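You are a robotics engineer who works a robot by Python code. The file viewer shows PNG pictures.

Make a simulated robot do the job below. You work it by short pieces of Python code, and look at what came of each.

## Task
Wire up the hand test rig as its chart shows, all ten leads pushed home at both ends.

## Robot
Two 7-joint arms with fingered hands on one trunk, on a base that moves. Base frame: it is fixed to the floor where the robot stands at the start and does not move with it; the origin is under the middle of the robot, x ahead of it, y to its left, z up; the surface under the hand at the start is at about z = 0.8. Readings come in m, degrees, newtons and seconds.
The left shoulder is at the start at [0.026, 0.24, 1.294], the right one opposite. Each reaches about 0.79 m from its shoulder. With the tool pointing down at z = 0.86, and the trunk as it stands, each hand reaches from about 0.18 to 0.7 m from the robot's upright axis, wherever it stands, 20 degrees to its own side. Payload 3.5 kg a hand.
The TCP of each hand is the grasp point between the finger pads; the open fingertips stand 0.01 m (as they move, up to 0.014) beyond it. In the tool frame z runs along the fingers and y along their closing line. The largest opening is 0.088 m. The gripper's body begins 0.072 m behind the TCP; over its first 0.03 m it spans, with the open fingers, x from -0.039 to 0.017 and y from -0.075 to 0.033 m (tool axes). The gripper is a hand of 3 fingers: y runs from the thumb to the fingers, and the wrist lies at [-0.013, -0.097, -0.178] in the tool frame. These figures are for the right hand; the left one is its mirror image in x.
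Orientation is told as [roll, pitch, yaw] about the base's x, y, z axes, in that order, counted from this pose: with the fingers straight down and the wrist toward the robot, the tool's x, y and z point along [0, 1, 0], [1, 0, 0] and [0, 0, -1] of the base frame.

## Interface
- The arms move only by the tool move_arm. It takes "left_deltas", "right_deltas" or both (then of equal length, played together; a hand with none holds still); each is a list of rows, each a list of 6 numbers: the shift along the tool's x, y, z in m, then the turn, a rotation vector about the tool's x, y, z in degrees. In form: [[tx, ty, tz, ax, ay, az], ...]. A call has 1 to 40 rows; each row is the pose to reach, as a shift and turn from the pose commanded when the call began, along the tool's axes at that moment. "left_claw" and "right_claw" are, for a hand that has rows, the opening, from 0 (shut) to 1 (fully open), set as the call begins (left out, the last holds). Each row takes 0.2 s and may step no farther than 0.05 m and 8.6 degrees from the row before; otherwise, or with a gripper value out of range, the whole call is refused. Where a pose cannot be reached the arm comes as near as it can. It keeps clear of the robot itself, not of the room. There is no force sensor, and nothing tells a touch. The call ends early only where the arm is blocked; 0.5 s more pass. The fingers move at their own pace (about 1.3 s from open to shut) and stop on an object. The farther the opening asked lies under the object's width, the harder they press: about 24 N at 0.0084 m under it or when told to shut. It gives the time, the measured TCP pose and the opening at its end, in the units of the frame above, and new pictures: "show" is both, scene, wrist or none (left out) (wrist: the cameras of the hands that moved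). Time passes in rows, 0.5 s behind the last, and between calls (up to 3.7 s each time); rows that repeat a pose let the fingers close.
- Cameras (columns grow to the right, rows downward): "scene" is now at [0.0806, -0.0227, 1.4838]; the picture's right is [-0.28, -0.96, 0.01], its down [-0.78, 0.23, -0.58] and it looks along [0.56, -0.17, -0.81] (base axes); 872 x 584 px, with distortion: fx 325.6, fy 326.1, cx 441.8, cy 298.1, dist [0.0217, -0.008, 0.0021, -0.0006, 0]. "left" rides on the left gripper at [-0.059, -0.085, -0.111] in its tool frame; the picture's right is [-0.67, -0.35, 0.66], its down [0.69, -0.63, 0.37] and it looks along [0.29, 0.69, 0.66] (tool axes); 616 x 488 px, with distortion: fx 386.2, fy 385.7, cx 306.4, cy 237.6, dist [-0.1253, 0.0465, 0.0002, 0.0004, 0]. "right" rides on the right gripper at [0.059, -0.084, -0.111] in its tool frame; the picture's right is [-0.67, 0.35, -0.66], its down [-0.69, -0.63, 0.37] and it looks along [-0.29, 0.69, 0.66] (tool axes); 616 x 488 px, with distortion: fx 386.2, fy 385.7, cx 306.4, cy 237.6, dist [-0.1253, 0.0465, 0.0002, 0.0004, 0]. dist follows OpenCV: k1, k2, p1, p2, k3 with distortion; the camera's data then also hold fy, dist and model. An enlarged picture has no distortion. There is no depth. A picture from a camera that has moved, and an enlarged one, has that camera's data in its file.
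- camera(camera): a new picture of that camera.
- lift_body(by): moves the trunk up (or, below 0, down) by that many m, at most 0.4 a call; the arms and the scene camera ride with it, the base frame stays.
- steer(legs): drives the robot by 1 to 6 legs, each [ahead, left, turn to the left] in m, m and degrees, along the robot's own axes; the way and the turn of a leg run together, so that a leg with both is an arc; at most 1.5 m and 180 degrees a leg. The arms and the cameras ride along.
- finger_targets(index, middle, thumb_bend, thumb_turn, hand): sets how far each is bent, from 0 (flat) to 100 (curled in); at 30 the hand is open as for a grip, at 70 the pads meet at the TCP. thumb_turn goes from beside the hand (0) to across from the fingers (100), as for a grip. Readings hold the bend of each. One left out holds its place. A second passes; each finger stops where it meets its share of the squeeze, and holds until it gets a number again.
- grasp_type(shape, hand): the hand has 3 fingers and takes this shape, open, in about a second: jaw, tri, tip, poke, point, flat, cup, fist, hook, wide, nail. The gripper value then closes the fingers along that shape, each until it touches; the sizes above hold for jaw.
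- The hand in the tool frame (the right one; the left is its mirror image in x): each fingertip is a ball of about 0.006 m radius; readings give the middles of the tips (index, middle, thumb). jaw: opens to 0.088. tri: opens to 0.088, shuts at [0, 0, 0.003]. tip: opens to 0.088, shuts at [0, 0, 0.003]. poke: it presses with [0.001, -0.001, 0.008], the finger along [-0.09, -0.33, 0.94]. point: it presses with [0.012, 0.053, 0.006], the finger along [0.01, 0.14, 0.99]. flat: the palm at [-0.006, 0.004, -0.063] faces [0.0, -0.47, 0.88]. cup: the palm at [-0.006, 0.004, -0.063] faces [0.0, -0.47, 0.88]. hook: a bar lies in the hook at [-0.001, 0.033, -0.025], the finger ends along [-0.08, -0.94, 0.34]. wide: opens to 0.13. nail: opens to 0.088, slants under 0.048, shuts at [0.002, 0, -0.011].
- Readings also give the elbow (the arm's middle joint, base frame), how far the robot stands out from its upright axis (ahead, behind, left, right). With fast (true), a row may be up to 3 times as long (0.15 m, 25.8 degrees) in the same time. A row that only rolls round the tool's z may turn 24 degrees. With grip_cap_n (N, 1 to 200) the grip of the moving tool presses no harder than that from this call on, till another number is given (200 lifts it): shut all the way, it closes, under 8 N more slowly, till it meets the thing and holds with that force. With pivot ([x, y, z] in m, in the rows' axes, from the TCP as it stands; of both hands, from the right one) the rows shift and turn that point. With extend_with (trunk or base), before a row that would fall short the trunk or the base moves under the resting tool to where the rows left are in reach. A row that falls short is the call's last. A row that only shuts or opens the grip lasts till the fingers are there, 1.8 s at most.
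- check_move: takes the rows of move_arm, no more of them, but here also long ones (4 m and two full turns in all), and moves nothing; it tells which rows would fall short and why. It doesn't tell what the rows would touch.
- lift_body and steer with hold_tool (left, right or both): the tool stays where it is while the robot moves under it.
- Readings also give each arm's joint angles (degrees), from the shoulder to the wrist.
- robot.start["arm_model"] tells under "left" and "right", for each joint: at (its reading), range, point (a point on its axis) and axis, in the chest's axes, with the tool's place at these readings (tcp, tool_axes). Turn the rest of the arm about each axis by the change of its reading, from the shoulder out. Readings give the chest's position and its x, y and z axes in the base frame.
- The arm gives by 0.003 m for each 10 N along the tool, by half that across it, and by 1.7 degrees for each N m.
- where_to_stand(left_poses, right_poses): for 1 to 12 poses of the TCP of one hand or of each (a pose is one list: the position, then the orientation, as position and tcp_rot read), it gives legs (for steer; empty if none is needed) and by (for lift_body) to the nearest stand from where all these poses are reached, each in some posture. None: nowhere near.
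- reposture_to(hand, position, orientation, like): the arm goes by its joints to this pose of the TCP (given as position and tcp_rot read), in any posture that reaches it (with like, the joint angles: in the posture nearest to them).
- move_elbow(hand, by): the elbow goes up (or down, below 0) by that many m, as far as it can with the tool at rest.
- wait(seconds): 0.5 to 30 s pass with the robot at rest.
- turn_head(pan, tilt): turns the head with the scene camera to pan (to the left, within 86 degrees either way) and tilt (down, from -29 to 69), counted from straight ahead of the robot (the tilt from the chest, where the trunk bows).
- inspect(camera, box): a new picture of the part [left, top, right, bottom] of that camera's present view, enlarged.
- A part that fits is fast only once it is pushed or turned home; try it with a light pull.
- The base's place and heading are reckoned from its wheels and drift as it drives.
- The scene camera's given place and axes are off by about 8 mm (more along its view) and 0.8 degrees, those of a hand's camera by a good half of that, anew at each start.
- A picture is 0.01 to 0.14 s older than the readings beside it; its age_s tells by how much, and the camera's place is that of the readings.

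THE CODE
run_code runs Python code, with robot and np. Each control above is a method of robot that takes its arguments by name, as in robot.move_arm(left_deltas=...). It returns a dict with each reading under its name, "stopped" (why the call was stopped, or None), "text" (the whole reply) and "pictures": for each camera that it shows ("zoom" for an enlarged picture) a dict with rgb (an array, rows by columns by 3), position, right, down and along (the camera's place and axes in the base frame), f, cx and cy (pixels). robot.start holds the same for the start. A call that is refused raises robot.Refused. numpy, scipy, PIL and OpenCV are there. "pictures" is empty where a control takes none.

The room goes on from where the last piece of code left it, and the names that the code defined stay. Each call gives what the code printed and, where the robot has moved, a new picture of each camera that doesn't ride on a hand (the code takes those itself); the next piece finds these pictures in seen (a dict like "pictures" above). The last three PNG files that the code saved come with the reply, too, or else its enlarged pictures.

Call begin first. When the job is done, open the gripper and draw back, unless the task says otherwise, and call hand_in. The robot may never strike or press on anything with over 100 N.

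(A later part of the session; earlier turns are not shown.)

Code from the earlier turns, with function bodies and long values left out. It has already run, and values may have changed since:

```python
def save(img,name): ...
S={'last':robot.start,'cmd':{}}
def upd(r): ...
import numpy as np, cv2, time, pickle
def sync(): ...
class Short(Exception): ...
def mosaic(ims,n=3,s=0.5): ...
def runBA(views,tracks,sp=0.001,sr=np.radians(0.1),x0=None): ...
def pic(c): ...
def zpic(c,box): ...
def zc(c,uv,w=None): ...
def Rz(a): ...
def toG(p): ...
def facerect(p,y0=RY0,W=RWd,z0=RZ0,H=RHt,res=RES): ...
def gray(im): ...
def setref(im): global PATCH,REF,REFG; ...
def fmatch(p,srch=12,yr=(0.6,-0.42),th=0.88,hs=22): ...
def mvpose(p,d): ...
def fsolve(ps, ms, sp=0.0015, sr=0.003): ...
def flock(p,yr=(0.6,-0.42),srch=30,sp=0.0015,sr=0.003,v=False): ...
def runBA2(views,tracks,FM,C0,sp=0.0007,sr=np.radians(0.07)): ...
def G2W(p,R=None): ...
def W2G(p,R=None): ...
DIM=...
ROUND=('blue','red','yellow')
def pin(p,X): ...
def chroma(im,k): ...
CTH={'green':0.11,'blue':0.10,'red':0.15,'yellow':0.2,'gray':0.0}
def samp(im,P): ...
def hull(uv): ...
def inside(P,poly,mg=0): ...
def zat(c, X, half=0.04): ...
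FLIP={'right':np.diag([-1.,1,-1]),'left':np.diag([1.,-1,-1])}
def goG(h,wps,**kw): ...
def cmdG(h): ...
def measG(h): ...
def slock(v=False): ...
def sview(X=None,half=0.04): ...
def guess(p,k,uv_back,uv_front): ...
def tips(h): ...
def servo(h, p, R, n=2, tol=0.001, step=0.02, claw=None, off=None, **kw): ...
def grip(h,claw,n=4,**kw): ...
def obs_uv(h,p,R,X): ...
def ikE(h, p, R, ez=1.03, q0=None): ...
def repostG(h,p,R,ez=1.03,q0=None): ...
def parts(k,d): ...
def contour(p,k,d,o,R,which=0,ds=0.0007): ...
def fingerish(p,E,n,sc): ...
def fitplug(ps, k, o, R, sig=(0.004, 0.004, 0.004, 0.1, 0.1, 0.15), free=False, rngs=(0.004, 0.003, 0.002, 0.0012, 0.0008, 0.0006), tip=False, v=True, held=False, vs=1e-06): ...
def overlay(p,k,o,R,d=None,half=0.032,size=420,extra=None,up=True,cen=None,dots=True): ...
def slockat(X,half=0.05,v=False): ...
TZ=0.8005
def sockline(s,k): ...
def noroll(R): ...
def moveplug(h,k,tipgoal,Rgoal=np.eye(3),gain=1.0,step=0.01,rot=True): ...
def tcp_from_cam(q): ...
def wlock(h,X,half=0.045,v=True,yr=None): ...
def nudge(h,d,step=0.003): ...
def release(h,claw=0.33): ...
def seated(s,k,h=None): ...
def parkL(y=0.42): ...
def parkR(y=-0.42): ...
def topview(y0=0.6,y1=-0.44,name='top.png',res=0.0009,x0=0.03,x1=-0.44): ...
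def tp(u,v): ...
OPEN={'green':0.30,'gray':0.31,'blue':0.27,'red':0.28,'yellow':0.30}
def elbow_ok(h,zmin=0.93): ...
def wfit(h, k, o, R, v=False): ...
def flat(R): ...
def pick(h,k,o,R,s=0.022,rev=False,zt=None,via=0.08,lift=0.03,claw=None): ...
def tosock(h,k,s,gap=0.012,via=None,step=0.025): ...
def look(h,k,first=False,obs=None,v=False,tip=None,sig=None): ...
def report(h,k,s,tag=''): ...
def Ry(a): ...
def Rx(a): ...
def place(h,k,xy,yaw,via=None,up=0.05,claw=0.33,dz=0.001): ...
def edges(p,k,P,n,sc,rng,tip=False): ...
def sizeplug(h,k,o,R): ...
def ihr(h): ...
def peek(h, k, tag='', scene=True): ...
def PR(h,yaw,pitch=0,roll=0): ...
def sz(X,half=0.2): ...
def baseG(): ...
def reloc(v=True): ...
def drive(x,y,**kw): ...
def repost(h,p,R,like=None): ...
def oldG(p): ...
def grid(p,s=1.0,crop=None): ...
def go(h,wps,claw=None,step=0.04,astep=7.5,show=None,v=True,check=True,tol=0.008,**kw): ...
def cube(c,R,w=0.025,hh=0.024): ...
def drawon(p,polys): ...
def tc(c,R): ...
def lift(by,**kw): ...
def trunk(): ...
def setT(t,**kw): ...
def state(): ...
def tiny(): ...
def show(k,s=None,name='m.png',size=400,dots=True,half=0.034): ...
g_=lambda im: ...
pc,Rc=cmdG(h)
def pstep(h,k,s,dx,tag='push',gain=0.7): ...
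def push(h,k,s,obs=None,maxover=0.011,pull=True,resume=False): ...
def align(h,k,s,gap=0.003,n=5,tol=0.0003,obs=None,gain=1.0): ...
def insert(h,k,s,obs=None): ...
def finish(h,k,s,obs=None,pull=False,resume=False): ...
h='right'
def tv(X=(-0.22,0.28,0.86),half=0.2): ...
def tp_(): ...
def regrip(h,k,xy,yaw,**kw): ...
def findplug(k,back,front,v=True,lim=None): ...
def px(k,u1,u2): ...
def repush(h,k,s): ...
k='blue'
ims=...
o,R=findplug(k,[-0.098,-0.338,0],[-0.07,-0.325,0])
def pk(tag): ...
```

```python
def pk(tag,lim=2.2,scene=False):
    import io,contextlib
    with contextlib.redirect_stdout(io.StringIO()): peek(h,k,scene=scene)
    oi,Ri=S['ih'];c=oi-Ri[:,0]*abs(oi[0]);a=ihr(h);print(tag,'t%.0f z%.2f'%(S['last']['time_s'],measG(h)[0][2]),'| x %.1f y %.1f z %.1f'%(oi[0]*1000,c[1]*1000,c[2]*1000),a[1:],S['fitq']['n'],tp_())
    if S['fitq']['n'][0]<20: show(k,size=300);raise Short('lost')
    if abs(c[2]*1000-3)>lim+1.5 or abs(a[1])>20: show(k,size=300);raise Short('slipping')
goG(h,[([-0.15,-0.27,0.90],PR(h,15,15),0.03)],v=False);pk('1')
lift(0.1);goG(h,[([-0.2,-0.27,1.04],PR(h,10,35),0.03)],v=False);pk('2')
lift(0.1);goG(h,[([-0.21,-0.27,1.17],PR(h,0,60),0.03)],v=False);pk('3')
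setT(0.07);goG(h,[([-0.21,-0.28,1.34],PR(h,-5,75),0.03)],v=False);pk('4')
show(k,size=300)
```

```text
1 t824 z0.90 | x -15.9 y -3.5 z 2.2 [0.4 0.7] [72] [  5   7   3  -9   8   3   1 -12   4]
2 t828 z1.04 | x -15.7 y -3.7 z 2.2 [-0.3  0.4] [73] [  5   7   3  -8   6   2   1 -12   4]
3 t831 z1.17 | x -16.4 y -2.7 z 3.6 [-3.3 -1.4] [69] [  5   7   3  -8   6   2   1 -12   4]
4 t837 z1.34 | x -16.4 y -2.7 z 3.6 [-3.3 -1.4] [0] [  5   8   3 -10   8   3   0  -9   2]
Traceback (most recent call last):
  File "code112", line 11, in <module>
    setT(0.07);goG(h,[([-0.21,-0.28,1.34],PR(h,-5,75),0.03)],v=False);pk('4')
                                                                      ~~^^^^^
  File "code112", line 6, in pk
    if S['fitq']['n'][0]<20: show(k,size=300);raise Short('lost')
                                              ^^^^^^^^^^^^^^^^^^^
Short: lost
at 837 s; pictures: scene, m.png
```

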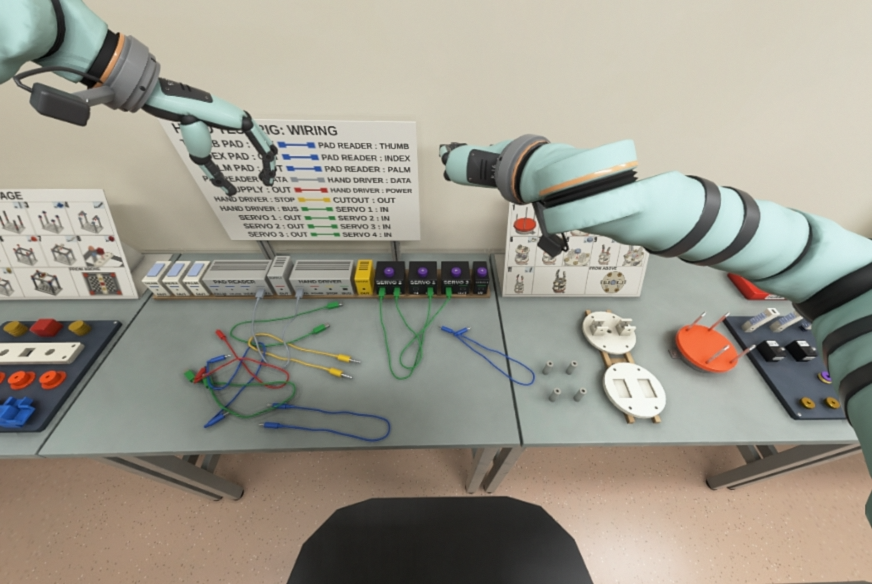

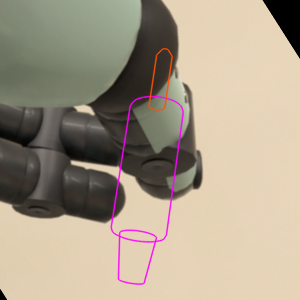

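```python
grip(h,0.27)
goG(h,[([-0.2,-0.4,1.32],PR(h,-20,30)),([-0.18,-0.55,1.3],PR(h,-30,0))],v=False);setT(-0.2);reloc(False)
topview(-0.1,-0.62,res=0.0006,x0=-0.03,x1=-0.43);
```

```text
at 846 s; pictures: scene, top.png
```

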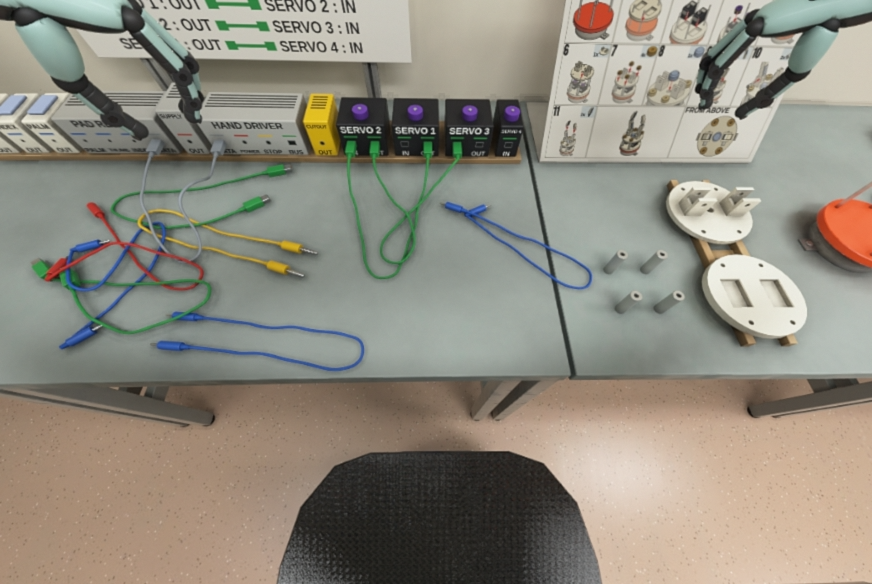

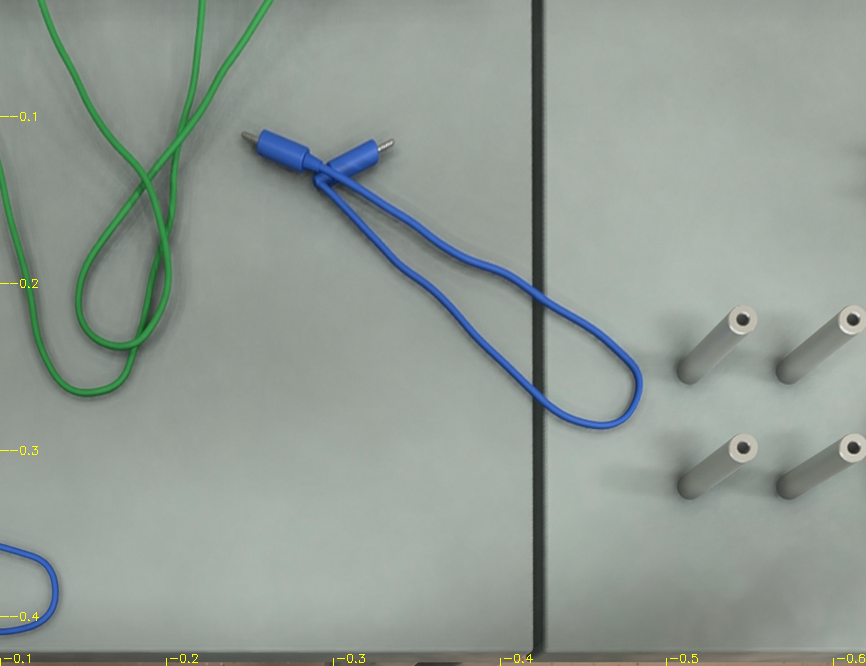

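```python
h='left';setT(-0.24)
f=sview();a,b=tp(305,158),tp(260,140);dv=b-a;R=Rz(np.degrees(np.arctan2(dv[1],dv[0])))@Ry(12)
p=sview((a+b)/2);o,R,d=fitplug([p],k,np.r_[b[:2],TZ+0.0059],R,sig=(.005,.005,.001,.01,.15,.15));S['plug']=(o,R);S['ps']=[p];im0=overlay(p,k,o,R,size=300)
def pick3(h,k,o,R,s=0.017,under=0.007,rev=False,via=0.08,lift=0.02,claw=None,press=0.002):
    # plug that may be propped up: follow its pitch
    Rt=(R@Rz(180) if rev else R)@FLIP[h];g=o-R[:,0]*s+[0,0,0.0025];g[2]=max(g[2],TZ+0.0088)
    goG(h,[(g+[0,0,via],Rt),(g+[0,0,0.022],Rt,0.02)],claw=claw or OPEN[k],v=False)
    for dz in(0.007,0.0):
        o1,R1,pt,Rtm=wfit(h,k,o,R);n=S['fitq']['n'][0]
        if n<25: print('poor wrist fit',n);o1=o
        d=g+(o1-o)+[0,0,dz]-pt;pc,Rc=cmdG(h);print('pick n',n,np.round((o1-o)*1000,1),np.round(d*1000,1))
        if np.linalg.norm(d[:2])>0.008: raise Short('pick offset')
        goG(h,[(pc+np.r_[d[:2],0],Rc,0.01),(pc+d,Rc,0.006)],v=False)
    if g[2]<TZ+0.0095: nudge(h,[0,0,-press])
    r=grip(h,max(0,(DIM[k][1]-under)/0.089),n=6);S['ih']=(Rt.T@(R[:,0]*s+[0,0,-0.003]),Rt.T@R)
    if lift: nudge(h,[0,0,lift],0.008)
pick3(h,k,o,R);pk('a')
goG(h,[([-0.2,-0.22,0.835],PR(h,78),0.015),([-0.305,-0.14,0.83],PR(h,90),0.015)],v=False);pk('b')
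save(np.hstack([im0,overlay(S['ps'][0],k,*S['plug'],size=300)]),'m.png')
```

```text
fit blue n [134] o [-0.1135 -0.2566  0.805 ] rpy [-1.1  6.6 61.2] sd [0.53 0.76 0.75] med 0.25  
pick n 82 [0.6 0.4 0.4] [ -1.8   0.3 -13.6]
pick n 94 [-0.1  0.3  0.2] [-1.2 -0.1 -4.1]
a t856 z0.83 | x 19.0 y 1.1 z 0.2 [ 2.8 -2.8] [70] [-4 10  3  9 11  3  0 -8  2]
b t862 z0.83 | x 18.6 y 0.6 z 0.5 [ 3.6 -5.8] [71] [ -6   9   3  10  11   2  -1 -10   2]
at 862 s; pictures: scene, m.png
```

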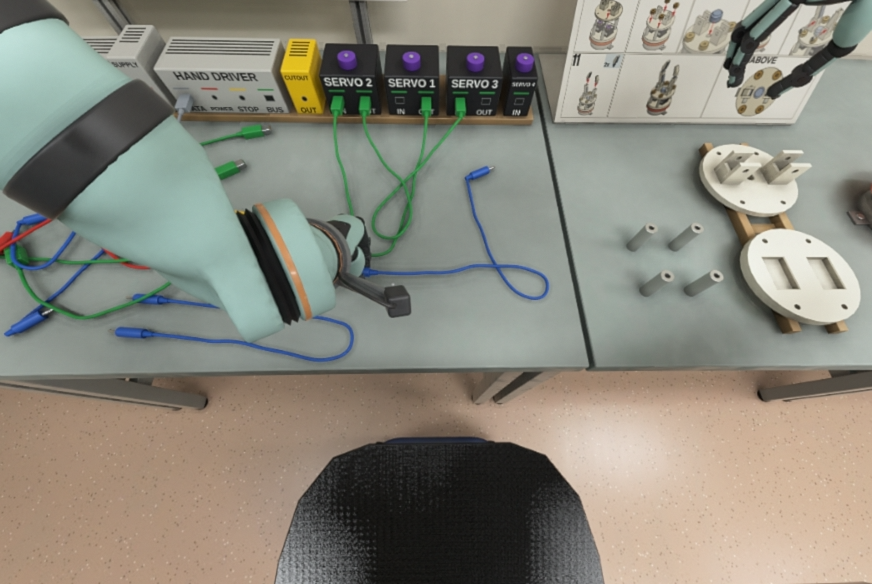

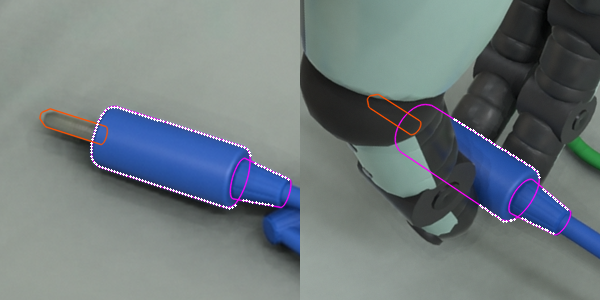

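```python
import glob,re
fs=sorted(glob.glob('/workdir/h*.py'),key=lambda s:int(re.findall(r'h(\d+)',s)[-1]))
src={}
for f in fs:
    t=open(f).read()
    for m in re.finditer(r'^def (\w+)\(.*?(?=^\S|\Z)',t,flags=re.S|re.M):
        pass
    parts=re.split(r'(?m)^(?=def |class )',t)
    for p in parts:
        m=re.match(r'(def|class) (\w+)',p)
        if m: src[m.group(2)]=p
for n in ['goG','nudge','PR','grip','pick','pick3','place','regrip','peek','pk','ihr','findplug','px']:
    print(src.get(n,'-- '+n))
tiny()
```

```text
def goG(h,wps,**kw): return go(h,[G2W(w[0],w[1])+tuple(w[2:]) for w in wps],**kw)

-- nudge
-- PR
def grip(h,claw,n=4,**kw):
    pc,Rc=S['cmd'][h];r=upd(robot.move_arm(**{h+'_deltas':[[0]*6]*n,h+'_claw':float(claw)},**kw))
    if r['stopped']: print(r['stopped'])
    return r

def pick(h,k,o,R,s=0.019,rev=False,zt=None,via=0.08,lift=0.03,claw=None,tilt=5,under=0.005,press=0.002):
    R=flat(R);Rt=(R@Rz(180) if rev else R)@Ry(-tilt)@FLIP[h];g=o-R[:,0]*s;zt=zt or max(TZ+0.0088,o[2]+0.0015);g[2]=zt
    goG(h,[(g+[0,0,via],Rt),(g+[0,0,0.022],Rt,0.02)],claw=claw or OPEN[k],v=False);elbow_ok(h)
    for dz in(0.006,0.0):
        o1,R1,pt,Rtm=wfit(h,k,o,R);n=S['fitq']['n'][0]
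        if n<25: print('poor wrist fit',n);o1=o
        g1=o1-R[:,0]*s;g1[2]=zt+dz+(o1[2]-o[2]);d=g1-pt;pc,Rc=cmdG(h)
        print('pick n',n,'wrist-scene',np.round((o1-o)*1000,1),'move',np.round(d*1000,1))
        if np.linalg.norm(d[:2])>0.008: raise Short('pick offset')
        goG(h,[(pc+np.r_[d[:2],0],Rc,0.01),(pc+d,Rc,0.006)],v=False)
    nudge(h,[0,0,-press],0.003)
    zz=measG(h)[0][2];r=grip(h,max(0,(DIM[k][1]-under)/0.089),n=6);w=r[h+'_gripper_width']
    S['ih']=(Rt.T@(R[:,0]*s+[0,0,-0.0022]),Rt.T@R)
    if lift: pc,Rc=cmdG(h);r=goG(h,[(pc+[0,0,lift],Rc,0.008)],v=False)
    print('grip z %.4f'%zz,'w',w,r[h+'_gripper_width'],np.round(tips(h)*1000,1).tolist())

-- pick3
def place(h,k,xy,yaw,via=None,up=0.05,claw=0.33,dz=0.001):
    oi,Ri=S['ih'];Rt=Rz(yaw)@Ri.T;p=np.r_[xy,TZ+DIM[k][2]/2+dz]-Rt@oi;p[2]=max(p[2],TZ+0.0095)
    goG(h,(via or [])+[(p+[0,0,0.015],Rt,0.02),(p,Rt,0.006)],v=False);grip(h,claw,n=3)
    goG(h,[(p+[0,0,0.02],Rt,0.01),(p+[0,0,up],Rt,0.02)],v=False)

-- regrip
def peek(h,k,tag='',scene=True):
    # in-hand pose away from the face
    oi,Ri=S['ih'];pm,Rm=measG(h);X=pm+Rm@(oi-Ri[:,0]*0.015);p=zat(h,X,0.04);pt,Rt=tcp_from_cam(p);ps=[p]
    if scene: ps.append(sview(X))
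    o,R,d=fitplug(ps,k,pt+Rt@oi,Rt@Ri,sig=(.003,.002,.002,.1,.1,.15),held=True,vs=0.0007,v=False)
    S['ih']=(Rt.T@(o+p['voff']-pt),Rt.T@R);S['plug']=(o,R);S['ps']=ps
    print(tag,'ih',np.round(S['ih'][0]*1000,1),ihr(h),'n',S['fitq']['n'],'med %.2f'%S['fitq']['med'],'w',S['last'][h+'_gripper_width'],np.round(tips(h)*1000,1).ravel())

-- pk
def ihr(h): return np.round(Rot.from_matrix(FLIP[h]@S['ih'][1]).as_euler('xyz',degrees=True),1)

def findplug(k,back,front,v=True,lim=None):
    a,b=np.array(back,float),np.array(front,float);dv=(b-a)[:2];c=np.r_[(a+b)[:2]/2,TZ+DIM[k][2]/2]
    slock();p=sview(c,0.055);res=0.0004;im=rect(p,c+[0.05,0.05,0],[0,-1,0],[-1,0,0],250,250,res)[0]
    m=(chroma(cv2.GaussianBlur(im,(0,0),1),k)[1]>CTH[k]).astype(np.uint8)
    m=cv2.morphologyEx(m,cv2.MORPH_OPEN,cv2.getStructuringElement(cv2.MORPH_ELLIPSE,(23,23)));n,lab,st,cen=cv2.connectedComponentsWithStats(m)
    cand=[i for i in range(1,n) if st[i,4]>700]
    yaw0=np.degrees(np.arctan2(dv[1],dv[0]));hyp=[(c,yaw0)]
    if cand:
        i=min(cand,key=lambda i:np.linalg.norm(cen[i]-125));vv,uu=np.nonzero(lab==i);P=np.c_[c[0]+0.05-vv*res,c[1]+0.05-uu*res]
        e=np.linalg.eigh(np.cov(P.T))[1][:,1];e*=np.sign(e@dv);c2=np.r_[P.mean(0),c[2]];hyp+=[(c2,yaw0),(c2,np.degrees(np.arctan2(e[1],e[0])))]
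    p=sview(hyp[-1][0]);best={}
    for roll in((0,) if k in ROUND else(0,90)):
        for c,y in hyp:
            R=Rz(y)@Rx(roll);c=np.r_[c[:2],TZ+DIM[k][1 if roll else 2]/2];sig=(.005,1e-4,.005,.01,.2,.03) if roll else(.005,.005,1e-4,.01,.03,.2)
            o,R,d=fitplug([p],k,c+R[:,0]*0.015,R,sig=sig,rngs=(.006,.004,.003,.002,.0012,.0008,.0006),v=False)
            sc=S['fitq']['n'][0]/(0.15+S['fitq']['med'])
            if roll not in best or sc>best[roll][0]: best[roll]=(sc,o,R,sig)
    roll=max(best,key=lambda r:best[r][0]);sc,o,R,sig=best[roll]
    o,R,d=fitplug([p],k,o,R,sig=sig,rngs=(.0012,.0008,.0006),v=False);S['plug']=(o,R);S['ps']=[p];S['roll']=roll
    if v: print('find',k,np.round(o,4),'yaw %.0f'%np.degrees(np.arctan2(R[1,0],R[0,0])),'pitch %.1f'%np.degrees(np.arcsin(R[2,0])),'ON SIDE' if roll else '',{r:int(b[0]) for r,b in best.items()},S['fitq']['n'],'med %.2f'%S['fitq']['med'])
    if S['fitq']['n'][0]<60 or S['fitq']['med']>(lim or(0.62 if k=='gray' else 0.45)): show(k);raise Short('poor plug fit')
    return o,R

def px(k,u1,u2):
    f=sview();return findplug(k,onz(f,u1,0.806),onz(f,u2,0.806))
at 862 s; pictures: none, as the robot has not moved
```

```python
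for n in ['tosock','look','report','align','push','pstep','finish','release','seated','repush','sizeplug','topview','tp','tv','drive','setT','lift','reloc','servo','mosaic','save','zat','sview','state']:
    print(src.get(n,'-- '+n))
tiny()
```

```text
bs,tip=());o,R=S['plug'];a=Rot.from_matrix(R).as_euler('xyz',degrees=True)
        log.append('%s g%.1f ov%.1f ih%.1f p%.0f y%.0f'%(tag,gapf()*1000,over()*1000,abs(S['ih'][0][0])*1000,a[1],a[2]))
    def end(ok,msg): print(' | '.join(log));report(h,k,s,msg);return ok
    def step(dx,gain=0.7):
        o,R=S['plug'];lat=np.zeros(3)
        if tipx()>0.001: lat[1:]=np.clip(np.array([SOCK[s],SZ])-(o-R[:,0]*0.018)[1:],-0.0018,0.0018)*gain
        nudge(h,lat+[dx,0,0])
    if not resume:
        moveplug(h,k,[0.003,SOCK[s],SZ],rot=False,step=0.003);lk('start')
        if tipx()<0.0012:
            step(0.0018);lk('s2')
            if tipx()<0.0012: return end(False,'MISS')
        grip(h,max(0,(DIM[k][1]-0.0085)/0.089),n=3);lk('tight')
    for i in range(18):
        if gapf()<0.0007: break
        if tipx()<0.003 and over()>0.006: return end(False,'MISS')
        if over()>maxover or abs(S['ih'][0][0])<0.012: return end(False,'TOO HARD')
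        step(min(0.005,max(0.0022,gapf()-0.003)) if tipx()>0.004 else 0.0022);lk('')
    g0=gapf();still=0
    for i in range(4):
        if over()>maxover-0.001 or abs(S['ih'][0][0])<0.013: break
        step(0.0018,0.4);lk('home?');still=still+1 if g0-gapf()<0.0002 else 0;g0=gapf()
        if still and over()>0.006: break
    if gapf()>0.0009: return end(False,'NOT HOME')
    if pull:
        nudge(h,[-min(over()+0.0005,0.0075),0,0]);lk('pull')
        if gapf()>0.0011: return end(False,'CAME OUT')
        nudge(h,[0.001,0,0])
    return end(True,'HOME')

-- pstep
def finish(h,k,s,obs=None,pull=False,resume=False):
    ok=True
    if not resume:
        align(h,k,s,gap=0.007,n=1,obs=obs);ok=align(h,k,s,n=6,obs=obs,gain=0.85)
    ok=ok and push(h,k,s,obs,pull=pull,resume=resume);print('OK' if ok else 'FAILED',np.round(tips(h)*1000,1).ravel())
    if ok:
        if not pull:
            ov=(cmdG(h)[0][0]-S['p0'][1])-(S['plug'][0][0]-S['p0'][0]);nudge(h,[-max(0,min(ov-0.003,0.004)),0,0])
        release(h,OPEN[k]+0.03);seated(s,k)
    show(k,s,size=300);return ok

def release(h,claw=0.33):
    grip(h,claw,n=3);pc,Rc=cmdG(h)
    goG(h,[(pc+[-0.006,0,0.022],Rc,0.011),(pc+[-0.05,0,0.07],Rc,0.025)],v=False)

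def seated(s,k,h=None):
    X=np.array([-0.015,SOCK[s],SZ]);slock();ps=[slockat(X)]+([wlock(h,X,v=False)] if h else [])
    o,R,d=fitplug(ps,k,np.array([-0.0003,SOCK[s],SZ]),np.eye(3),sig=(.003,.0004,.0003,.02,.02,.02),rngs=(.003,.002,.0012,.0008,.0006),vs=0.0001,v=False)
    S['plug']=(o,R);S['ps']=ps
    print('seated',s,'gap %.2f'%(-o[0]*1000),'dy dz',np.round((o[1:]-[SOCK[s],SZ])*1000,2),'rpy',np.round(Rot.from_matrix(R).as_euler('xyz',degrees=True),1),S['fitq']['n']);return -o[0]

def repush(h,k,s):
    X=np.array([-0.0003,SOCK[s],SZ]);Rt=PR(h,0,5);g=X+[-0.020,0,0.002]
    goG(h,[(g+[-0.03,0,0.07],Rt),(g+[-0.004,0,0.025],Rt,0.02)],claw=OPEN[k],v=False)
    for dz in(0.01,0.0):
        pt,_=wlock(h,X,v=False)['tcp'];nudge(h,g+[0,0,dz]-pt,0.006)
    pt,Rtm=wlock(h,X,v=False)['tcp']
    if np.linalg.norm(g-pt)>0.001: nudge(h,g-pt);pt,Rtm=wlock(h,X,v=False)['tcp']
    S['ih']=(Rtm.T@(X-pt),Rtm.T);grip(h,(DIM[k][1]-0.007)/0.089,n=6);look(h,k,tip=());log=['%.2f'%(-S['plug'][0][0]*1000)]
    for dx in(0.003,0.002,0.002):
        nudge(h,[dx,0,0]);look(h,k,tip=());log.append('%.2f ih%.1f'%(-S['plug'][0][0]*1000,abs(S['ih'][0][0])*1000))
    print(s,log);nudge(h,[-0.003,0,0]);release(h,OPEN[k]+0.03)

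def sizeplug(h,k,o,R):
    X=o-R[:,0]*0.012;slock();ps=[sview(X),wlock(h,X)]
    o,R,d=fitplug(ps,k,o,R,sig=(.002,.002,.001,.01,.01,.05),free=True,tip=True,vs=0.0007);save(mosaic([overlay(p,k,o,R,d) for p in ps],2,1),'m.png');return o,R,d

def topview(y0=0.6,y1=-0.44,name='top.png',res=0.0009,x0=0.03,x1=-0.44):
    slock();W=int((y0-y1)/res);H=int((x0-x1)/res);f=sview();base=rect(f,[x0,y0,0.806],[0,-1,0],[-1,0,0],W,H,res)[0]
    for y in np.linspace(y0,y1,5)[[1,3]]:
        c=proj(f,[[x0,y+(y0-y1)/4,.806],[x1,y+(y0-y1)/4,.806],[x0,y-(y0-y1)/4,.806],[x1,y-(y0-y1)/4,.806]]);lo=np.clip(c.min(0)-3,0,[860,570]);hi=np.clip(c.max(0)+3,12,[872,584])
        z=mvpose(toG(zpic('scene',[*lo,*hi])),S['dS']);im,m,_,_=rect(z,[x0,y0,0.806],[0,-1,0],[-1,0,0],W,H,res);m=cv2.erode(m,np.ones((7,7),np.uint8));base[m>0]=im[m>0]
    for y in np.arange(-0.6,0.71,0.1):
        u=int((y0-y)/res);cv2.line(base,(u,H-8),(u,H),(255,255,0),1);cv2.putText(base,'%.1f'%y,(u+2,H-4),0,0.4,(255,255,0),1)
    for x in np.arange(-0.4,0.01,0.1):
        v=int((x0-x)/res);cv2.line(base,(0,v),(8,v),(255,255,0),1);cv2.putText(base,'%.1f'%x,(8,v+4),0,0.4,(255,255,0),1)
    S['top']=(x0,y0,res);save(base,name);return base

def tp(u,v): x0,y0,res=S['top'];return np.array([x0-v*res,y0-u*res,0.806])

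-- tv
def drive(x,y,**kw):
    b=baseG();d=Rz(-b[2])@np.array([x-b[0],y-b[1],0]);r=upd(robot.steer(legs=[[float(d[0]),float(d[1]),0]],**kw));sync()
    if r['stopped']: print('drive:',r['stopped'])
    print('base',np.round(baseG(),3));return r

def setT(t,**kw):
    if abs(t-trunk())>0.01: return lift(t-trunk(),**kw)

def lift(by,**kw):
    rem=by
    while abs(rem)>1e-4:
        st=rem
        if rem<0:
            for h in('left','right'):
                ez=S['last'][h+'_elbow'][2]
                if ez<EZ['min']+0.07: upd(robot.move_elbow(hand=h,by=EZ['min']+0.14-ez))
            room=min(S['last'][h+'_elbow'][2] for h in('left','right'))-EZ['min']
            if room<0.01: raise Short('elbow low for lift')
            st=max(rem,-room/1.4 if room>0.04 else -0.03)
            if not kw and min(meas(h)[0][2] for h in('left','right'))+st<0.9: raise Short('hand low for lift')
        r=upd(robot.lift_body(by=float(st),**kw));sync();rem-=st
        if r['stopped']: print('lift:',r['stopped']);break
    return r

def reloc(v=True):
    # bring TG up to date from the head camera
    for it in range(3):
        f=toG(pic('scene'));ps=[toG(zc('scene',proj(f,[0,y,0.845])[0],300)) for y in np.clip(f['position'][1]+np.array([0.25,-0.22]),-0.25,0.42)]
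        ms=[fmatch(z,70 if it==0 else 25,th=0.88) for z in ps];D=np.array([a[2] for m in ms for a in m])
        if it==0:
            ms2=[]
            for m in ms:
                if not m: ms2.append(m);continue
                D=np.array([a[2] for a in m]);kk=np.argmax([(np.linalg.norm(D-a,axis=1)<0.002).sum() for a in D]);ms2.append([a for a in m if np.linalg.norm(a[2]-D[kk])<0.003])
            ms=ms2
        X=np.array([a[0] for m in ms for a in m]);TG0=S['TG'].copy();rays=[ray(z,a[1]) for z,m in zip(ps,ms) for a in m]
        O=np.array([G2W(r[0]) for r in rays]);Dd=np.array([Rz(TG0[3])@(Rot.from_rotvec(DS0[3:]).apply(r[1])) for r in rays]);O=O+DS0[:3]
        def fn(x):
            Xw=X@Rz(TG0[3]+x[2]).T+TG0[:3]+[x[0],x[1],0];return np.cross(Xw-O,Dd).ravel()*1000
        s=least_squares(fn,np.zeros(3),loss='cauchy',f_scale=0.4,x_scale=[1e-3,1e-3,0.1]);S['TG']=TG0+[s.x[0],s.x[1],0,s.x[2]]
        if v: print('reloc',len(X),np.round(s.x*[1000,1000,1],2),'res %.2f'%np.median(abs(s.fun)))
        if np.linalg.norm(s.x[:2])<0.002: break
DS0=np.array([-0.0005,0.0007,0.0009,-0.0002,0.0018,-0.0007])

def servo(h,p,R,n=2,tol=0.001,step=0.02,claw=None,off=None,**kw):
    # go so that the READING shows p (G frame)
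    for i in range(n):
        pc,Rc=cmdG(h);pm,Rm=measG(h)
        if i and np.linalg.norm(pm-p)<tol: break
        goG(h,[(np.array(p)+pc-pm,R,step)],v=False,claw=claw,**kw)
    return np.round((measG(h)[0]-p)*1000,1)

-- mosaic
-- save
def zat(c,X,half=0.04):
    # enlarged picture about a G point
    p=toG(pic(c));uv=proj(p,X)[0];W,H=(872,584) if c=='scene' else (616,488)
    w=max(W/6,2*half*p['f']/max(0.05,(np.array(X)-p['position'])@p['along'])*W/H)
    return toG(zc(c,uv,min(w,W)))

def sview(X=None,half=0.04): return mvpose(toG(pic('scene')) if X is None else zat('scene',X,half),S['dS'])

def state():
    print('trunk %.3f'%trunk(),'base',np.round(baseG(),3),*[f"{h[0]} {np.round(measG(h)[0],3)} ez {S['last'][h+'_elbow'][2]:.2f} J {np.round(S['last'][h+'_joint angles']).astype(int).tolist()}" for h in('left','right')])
at 862 s; pictures: none, as the robot has not moved
```

```python
alltxt={f:open(f).read() for f in fs}
def getsrc(n):
    out=None
    for f in fs:
        for m in re.finditer(r'(?ms)^(def %s\(.*?)(?=^\S|\Z)'%n,alltxt[f]): out=m.group(1)
        for m in re.finditer(r'(?m)^%s *=.*$'%n,alltxt[f]): out=m.group(0)
    return out
for n in ['tosock','look','report','align','push','go','moveplug','wfit','tipx','over','gapf','OPEN']:
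    print(getsrc(n))
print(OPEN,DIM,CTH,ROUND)
b=topview()
```

```text
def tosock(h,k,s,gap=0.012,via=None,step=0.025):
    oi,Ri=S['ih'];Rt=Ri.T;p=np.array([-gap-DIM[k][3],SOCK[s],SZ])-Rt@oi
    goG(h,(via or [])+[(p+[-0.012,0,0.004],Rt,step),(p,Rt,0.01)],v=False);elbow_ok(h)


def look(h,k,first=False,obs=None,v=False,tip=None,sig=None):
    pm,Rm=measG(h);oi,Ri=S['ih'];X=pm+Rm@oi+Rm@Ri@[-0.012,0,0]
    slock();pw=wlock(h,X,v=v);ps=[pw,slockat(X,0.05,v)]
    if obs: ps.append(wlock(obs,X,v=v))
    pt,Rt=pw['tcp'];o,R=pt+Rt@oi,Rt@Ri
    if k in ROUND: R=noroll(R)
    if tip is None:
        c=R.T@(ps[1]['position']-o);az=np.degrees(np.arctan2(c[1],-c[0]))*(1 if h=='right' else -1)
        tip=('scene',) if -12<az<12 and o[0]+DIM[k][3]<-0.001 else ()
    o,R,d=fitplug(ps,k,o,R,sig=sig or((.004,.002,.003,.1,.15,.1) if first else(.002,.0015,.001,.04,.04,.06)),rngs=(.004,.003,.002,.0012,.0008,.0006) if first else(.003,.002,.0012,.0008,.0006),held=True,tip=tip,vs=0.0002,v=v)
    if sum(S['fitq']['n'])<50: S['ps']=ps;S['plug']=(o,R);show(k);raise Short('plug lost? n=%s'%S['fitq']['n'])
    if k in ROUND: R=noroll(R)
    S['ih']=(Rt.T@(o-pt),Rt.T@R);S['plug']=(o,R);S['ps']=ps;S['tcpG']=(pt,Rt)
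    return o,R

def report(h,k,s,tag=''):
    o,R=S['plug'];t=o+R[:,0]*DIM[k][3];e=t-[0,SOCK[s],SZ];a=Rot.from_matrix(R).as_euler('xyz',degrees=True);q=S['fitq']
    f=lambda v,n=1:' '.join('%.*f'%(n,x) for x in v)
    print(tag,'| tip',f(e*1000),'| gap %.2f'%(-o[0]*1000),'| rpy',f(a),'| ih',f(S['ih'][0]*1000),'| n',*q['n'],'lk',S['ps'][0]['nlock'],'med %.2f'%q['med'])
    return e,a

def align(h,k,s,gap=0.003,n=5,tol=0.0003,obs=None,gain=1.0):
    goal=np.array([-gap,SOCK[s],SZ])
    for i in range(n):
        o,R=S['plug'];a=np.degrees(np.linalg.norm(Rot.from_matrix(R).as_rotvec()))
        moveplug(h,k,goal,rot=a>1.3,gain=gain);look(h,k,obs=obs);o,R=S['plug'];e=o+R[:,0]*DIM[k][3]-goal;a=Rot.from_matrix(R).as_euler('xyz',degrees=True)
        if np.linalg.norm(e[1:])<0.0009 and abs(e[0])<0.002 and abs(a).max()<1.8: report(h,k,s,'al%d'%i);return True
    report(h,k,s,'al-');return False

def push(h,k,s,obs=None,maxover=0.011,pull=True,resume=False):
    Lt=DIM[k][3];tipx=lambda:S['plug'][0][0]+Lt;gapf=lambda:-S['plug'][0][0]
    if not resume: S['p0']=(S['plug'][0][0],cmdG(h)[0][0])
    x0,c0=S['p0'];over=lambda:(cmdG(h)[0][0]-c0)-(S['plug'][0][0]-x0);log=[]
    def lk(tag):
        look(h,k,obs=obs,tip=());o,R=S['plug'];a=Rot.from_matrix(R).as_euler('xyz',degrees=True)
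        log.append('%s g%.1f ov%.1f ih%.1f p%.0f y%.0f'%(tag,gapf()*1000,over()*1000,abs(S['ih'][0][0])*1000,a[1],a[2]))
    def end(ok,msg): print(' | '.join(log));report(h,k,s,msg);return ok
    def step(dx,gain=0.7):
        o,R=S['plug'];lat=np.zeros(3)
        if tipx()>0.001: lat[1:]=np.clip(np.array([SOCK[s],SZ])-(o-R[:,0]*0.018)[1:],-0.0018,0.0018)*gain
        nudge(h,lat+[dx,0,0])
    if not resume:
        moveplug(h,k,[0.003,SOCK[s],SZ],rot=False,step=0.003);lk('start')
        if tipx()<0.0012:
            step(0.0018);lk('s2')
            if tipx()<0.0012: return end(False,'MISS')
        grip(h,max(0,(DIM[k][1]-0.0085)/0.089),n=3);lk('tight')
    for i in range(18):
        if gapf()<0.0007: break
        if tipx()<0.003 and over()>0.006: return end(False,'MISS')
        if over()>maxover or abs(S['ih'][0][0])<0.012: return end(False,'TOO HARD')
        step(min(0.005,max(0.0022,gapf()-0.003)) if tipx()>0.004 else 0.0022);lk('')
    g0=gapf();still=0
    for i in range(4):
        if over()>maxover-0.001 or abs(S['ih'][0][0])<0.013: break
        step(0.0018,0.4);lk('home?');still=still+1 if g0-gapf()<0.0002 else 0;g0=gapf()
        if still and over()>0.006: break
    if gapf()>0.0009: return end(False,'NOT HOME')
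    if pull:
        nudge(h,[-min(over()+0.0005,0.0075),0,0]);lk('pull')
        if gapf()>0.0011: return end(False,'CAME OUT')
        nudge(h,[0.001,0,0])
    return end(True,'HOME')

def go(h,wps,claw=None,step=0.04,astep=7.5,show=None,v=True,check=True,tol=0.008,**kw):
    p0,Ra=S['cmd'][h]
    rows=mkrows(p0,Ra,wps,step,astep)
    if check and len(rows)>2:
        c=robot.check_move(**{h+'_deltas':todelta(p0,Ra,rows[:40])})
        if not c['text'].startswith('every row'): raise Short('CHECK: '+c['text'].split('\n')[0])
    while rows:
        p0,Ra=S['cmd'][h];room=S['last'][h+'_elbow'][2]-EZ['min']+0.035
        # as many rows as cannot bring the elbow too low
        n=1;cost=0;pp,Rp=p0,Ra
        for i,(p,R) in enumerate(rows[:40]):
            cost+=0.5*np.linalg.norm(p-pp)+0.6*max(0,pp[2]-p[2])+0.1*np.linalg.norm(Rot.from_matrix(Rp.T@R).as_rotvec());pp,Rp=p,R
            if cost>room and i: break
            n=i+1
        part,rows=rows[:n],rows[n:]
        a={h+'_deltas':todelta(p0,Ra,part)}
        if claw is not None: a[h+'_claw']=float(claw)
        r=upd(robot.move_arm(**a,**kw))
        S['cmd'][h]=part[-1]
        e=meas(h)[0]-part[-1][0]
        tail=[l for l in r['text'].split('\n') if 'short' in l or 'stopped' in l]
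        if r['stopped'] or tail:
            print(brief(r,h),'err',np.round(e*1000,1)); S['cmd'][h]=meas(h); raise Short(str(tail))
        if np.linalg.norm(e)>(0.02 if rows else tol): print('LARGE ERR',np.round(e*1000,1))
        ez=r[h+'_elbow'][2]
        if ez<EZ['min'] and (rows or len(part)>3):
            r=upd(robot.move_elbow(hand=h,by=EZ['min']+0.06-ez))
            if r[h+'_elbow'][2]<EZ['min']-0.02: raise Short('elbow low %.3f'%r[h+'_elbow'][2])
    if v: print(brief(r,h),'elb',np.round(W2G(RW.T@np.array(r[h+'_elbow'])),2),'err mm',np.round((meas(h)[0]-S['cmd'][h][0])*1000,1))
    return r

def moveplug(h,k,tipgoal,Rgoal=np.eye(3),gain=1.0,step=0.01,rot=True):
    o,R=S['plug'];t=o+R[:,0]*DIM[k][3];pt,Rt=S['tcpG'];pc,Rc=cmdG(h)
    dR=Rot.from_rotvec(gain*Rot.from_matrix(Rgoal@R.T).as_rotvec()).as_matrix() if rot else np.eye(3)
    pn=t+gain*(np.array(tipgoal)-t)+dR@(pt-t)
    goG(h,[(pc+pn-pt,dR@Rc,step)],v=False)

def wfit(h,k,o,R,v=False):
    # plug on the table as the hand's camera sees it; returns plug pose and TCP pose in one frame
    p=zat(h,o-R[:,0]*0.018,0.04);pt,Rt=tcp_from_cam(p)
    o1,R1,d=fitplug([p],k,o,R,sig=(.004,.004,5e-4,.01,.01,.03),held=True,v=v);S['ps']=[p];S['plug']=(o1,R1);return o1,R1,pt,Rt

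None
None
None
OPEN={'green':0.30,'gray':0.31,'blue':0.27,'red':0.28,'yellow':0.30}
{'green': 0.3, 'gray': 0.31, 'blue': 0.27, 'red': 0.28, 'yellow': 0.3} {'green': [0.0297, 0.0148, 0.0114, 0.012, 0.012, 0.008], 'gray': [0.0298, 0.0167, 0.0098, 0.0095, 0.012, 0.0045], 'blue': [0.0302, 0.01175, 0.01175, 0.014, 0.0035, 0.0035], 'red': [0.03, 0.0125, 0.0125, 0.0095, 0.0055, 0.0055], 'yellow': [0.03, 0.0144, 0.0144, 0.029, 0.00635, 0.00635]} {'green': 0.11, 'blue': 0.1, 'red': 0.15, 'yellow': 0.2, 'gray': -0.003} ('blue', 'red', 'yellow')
at 862 s; pictures: top.png
```

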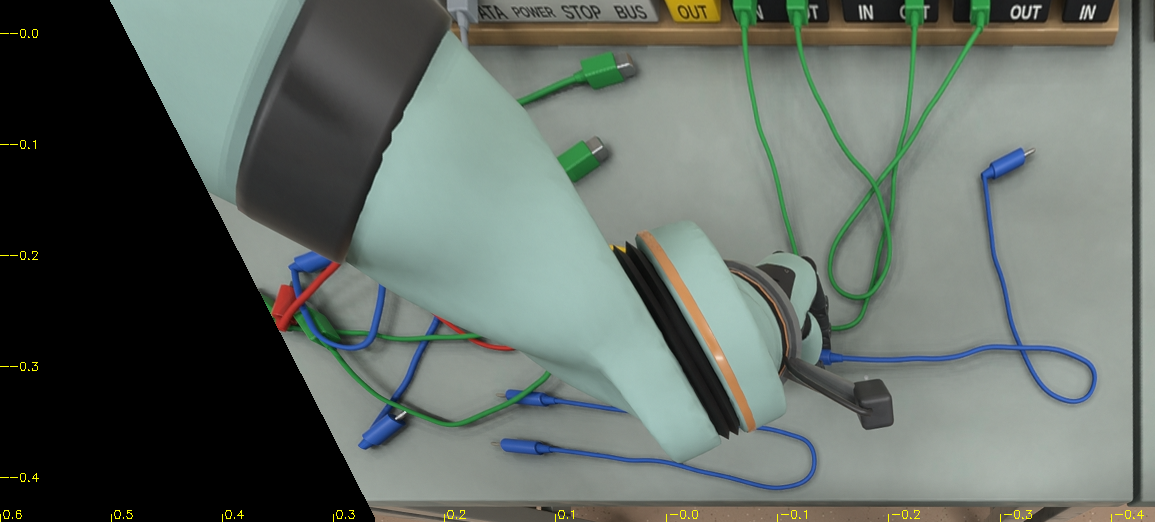

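```python
h='left';k='blue';pk('a')
pc,Rc=cmdG(h);goG(h,[(np.r_[-0.30,0.0,0.825],Rc,0.015)],v=False);pk('b');state()
b=topview(0.3,-0.44)
```

```text
Traceback (most recent call last):
  File "code118", line 1, in <module>
    h='left';k='blue';pk('a')
                      ~~^^^^^
  File "code112", line 4, in pk
    with contextlib.redirect_stdout(io.StringIO()): peek(h,k,scene=scene)
                                                    ~~~~^^^^^^^^^^^^^^^^^
TypeError: 'list' object is not callable
at 862 s; pictures: 3378_zoom.png
```

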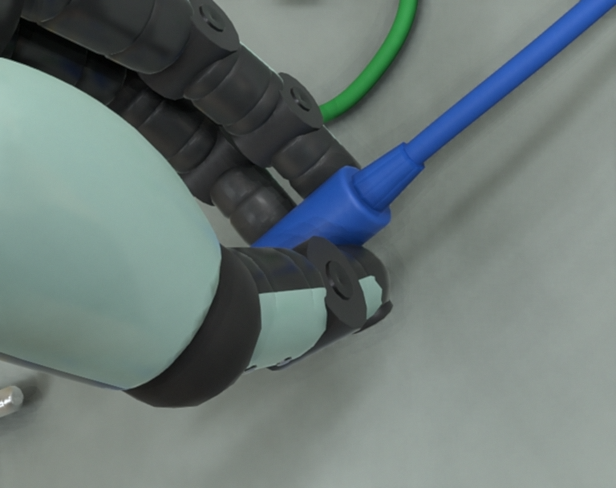

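```python
for n_ in ['fs','parts','src','t','m','p','n','f','b','alltxt']:
    s_=None
    for f_ in fs:
        for m_ in re.finditer(r'(?ms)^(def %s\(.*?)(?=^\S|\Z)'%n_,alltxt[f_]): s_=(f_,m_.group(1))
        for m_ in re.finditer(r'(?m)^%s *= *lambda.*$'%n_,alltxt[f_]): s_=(f_,m_.group(0))
    print(n_,s_)
tiny()
```

```text
fs None
parts ('/workdir/h10.py', 'def parts(k,d):\n    b,r,t=_parts0(k,d[:6]);a=d[6:] if len(d)>6 else REL[k];ex=np.array([1.,0,0])\n    return b,np.vstack([_ring*a[0]-ex*d[0],_ring*a[1]-ex*(d[0]+a[2])]),t\n')
src None
t None
m None
p None
n None
f None
b None
alltxt None
at 862 s; pictures: none, as the robot has not moved
```

```python
exec(getsrc('parts'))
h='left';k='blue';pk('a')
pc,Rc=cmdG(h);goG(h,[(np.r_[-0.30,0.0,0.825],Rc,0.015)],v=False);pk('b');state()
_=topview(0.3,-0.44)
```

```text
a t862 z0.83 | x 18.5 y 0.8 z 0.7 [ 5.  -6.8] [70] [ -6   9   3  10  11   2  -1 -10   2]
Traceback (most recent call last):
  File "code120", line 3, in <module>
    pc,Rc=cmdG(h);goG(h,[(np.r_[-0.30,0.0,0.825],Rc,0.015)],v=False);pk('b');state()
                  ~~~^^^^^^^^^^^^^^^^^^^^^^^^^^^^^^^^^^^^^^^^^^^^^^^
Short: CHECK: left hand would fall short: row 1, 2, 3, 4, 5, 6, 7, 8, 9, 10 (row 1: joint 3, 4, 7 at its end (1 is at the shoulder); short by 0.005 m and 0.0 degrees; another posture of the arm reaches the last pose; with extend_with the robot looks for a place from which the rows are in reach)
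at 862 s; pictures: scene, 3380_zoom.png
```

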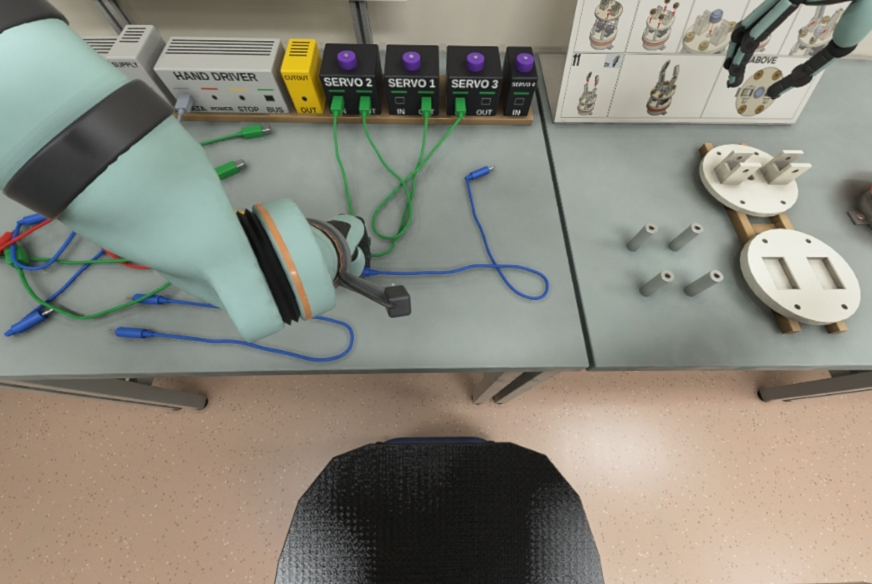

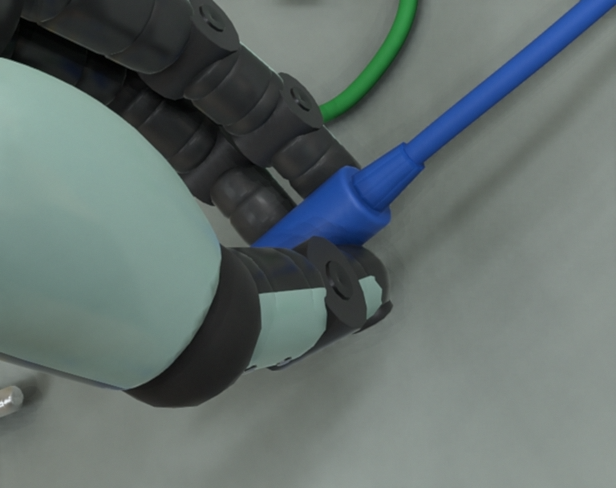

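```python
state();bb=baseG();drive(bb[0],bb[1]+0.15);reloc(False);pk('b');state()
_=topview(0.3,-0.44)
```

```text
trunk -0.240 base [-0.714 -0.238 -0.389] l [-0.302 -0.142  0.828] ez 1.25 J [146, 43, -132, 144, 68, -68, 161] r [-0.18  -0.549  0.99 ] ez 1.06 J [69, 86, -26, 96, 143, -95, 0]
base [-0.714 -0.086 -0.589]
b t864 z0.83 | x 18.5 y 1.0 z 0.6 [ 6.1 -6.3] [71] [ -4   9   3  10  11   2  -1 -10   2]
trunk -0.240 base [-0.713 -0.088 -0.604] l [-0.302  0.011  0.828] ez 1.25 J [146, 42, -131, 144, 68, -68, 161] r [-0.18  -0.395  0.992] ez 1.06 J [69, 86, -26, 96, 143, -95, 0]
at 864 s; pictures: scene, top.png
```

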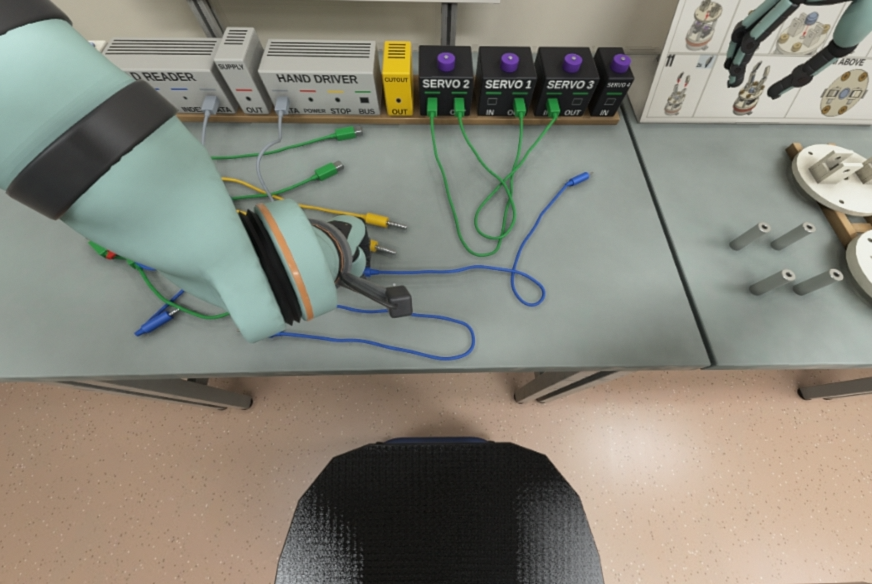

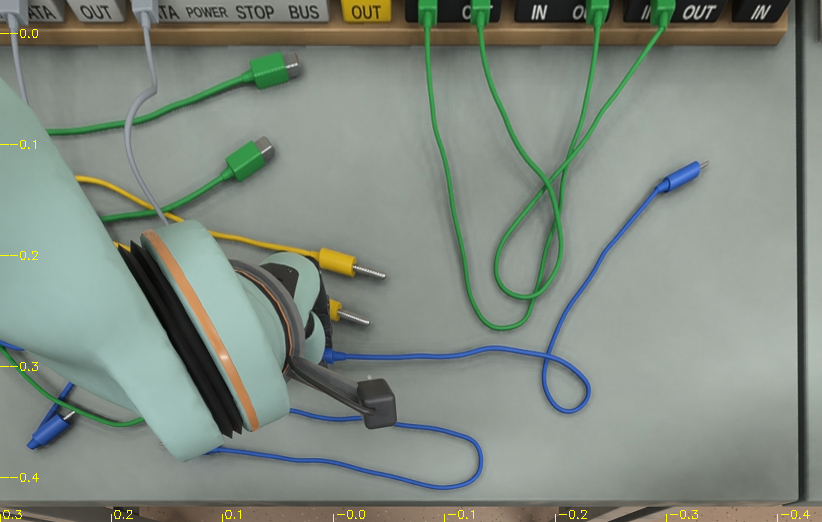

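```python
pc,Rc=cmdG(h)
goG(h,[(np.r_[pc[:2],TZ+0.0105],Rc,0.006)],v=False);grip(h,0.30,n=3)
goG(h,[(np.r_[pc[:2],TZ+0.03],Rc,0.01),(np.r_[pc[:2],TZ+0.10],Rc,0.02)],v=False)
state()
print(getsrc('PR'),getsrc('pk'),getsrc('elbow_ok'))
o,R=px('blue',(569,183),(587,176));show('blue',size=300)
```

```text
trunk -0.240 base [-0.714 -0.088 -0.604] l [-0.302  0.01   0.9  ] ez 1.32 J [171, 42, -142, 144, 76, -45, 147] r [-0.18  -0.401  0.991] ez 1.06 J [69, 86, -26, 96, 143, -95, 0]
None None def elbow_ok(h,zmin=0.93):
    e=S['last'][h+'_elbow'][2]
    if e<zmin:
        r=upd(robot.move_elbow(hand=h,by=0.99-e));print('elbow',h,e,'->',r[h+'_elbow'][2])

find blue [-0.1226 -0.3259  0.8064] yaw -63 pitch 1.2  {0: 344} [141] med 0.27
at 870 s; pictures: scene, m.png
```

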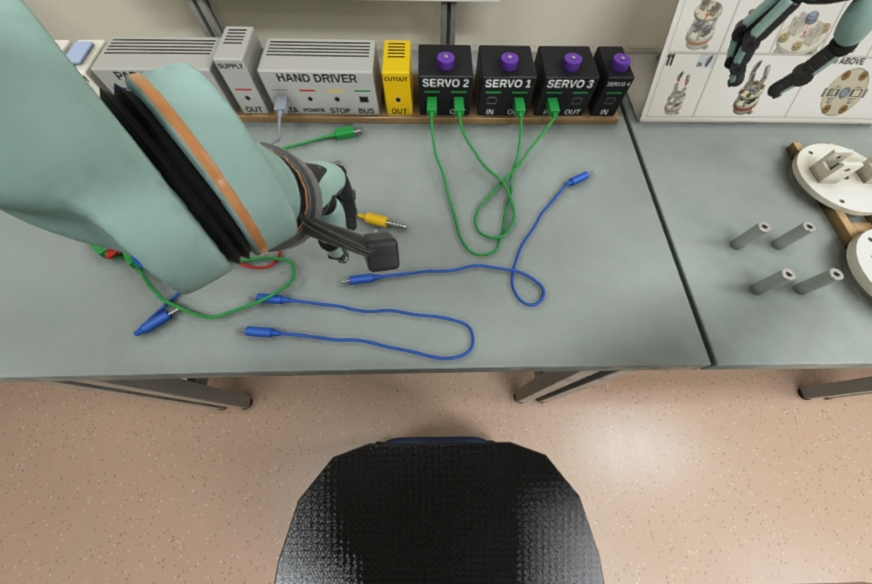

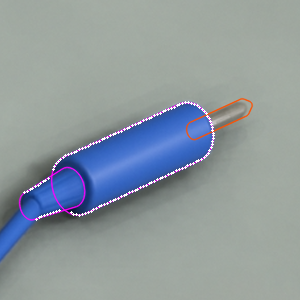

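```python
goG('left',[(np.array([-0.25,0.10,0.95]),PR('left',60)),(np.array([-0.18,0.25,1.0]),PR('left',20))],v=False)
state()
h='right';k='blue'
o,R=px('blue',(569,183),(587,176))
pick(h,k,o,R,s=0.019,tilt=0,under=0.007,press=0.003,lift=0.02);pk('up');state();tiny()
```

```text
trunk -0.240 base [-0.714 -0.088 -0.604] l [-0.18   0.25   0.996] ez 1.15 J [127, 96, -104, 90, 164, -83, -33] r [-0.181 -0.399  0.989] ez 1.06 J [69, 86, -26, 96, 143, -95, 0]
find blue [-0.1226 -0.3258  0.8064] yaw -63 pitch 1.2  {0: 317} [143] med 0.28
pick n 109 wrist-scene [ 0.6  0.9 -0.2] move [  2.2   6.1 -14.1]
pick n 94 wrist-scene [ 1.6  0.3 -0.1] move [ 0.2  0.6 -7.2]
grip z 0.8098 w 0.0092 0.0074 [[3.7, 8.0, 2.6], [-9.7, 9.4, 3.4], [0.0, -9.8, 1.8]]
up t881 z0.83 | x -19.9 y -0.3 z 3.8 [-1.  -0.4] [63] [  4   8   3 -10   9   3   0 -10   2]
trunk -0.240 base [-0.713 -0.088 -0.604] l [-0.18   0.251  0.996] ez 1.16 J [127, 97, -104, 91, 164, -83, -33] r [-0.131 -0.309  0.826] ez 0.98 J [64, 70, -43, 109, 87, -72, 46]
at 881 s; pictures: scene
```

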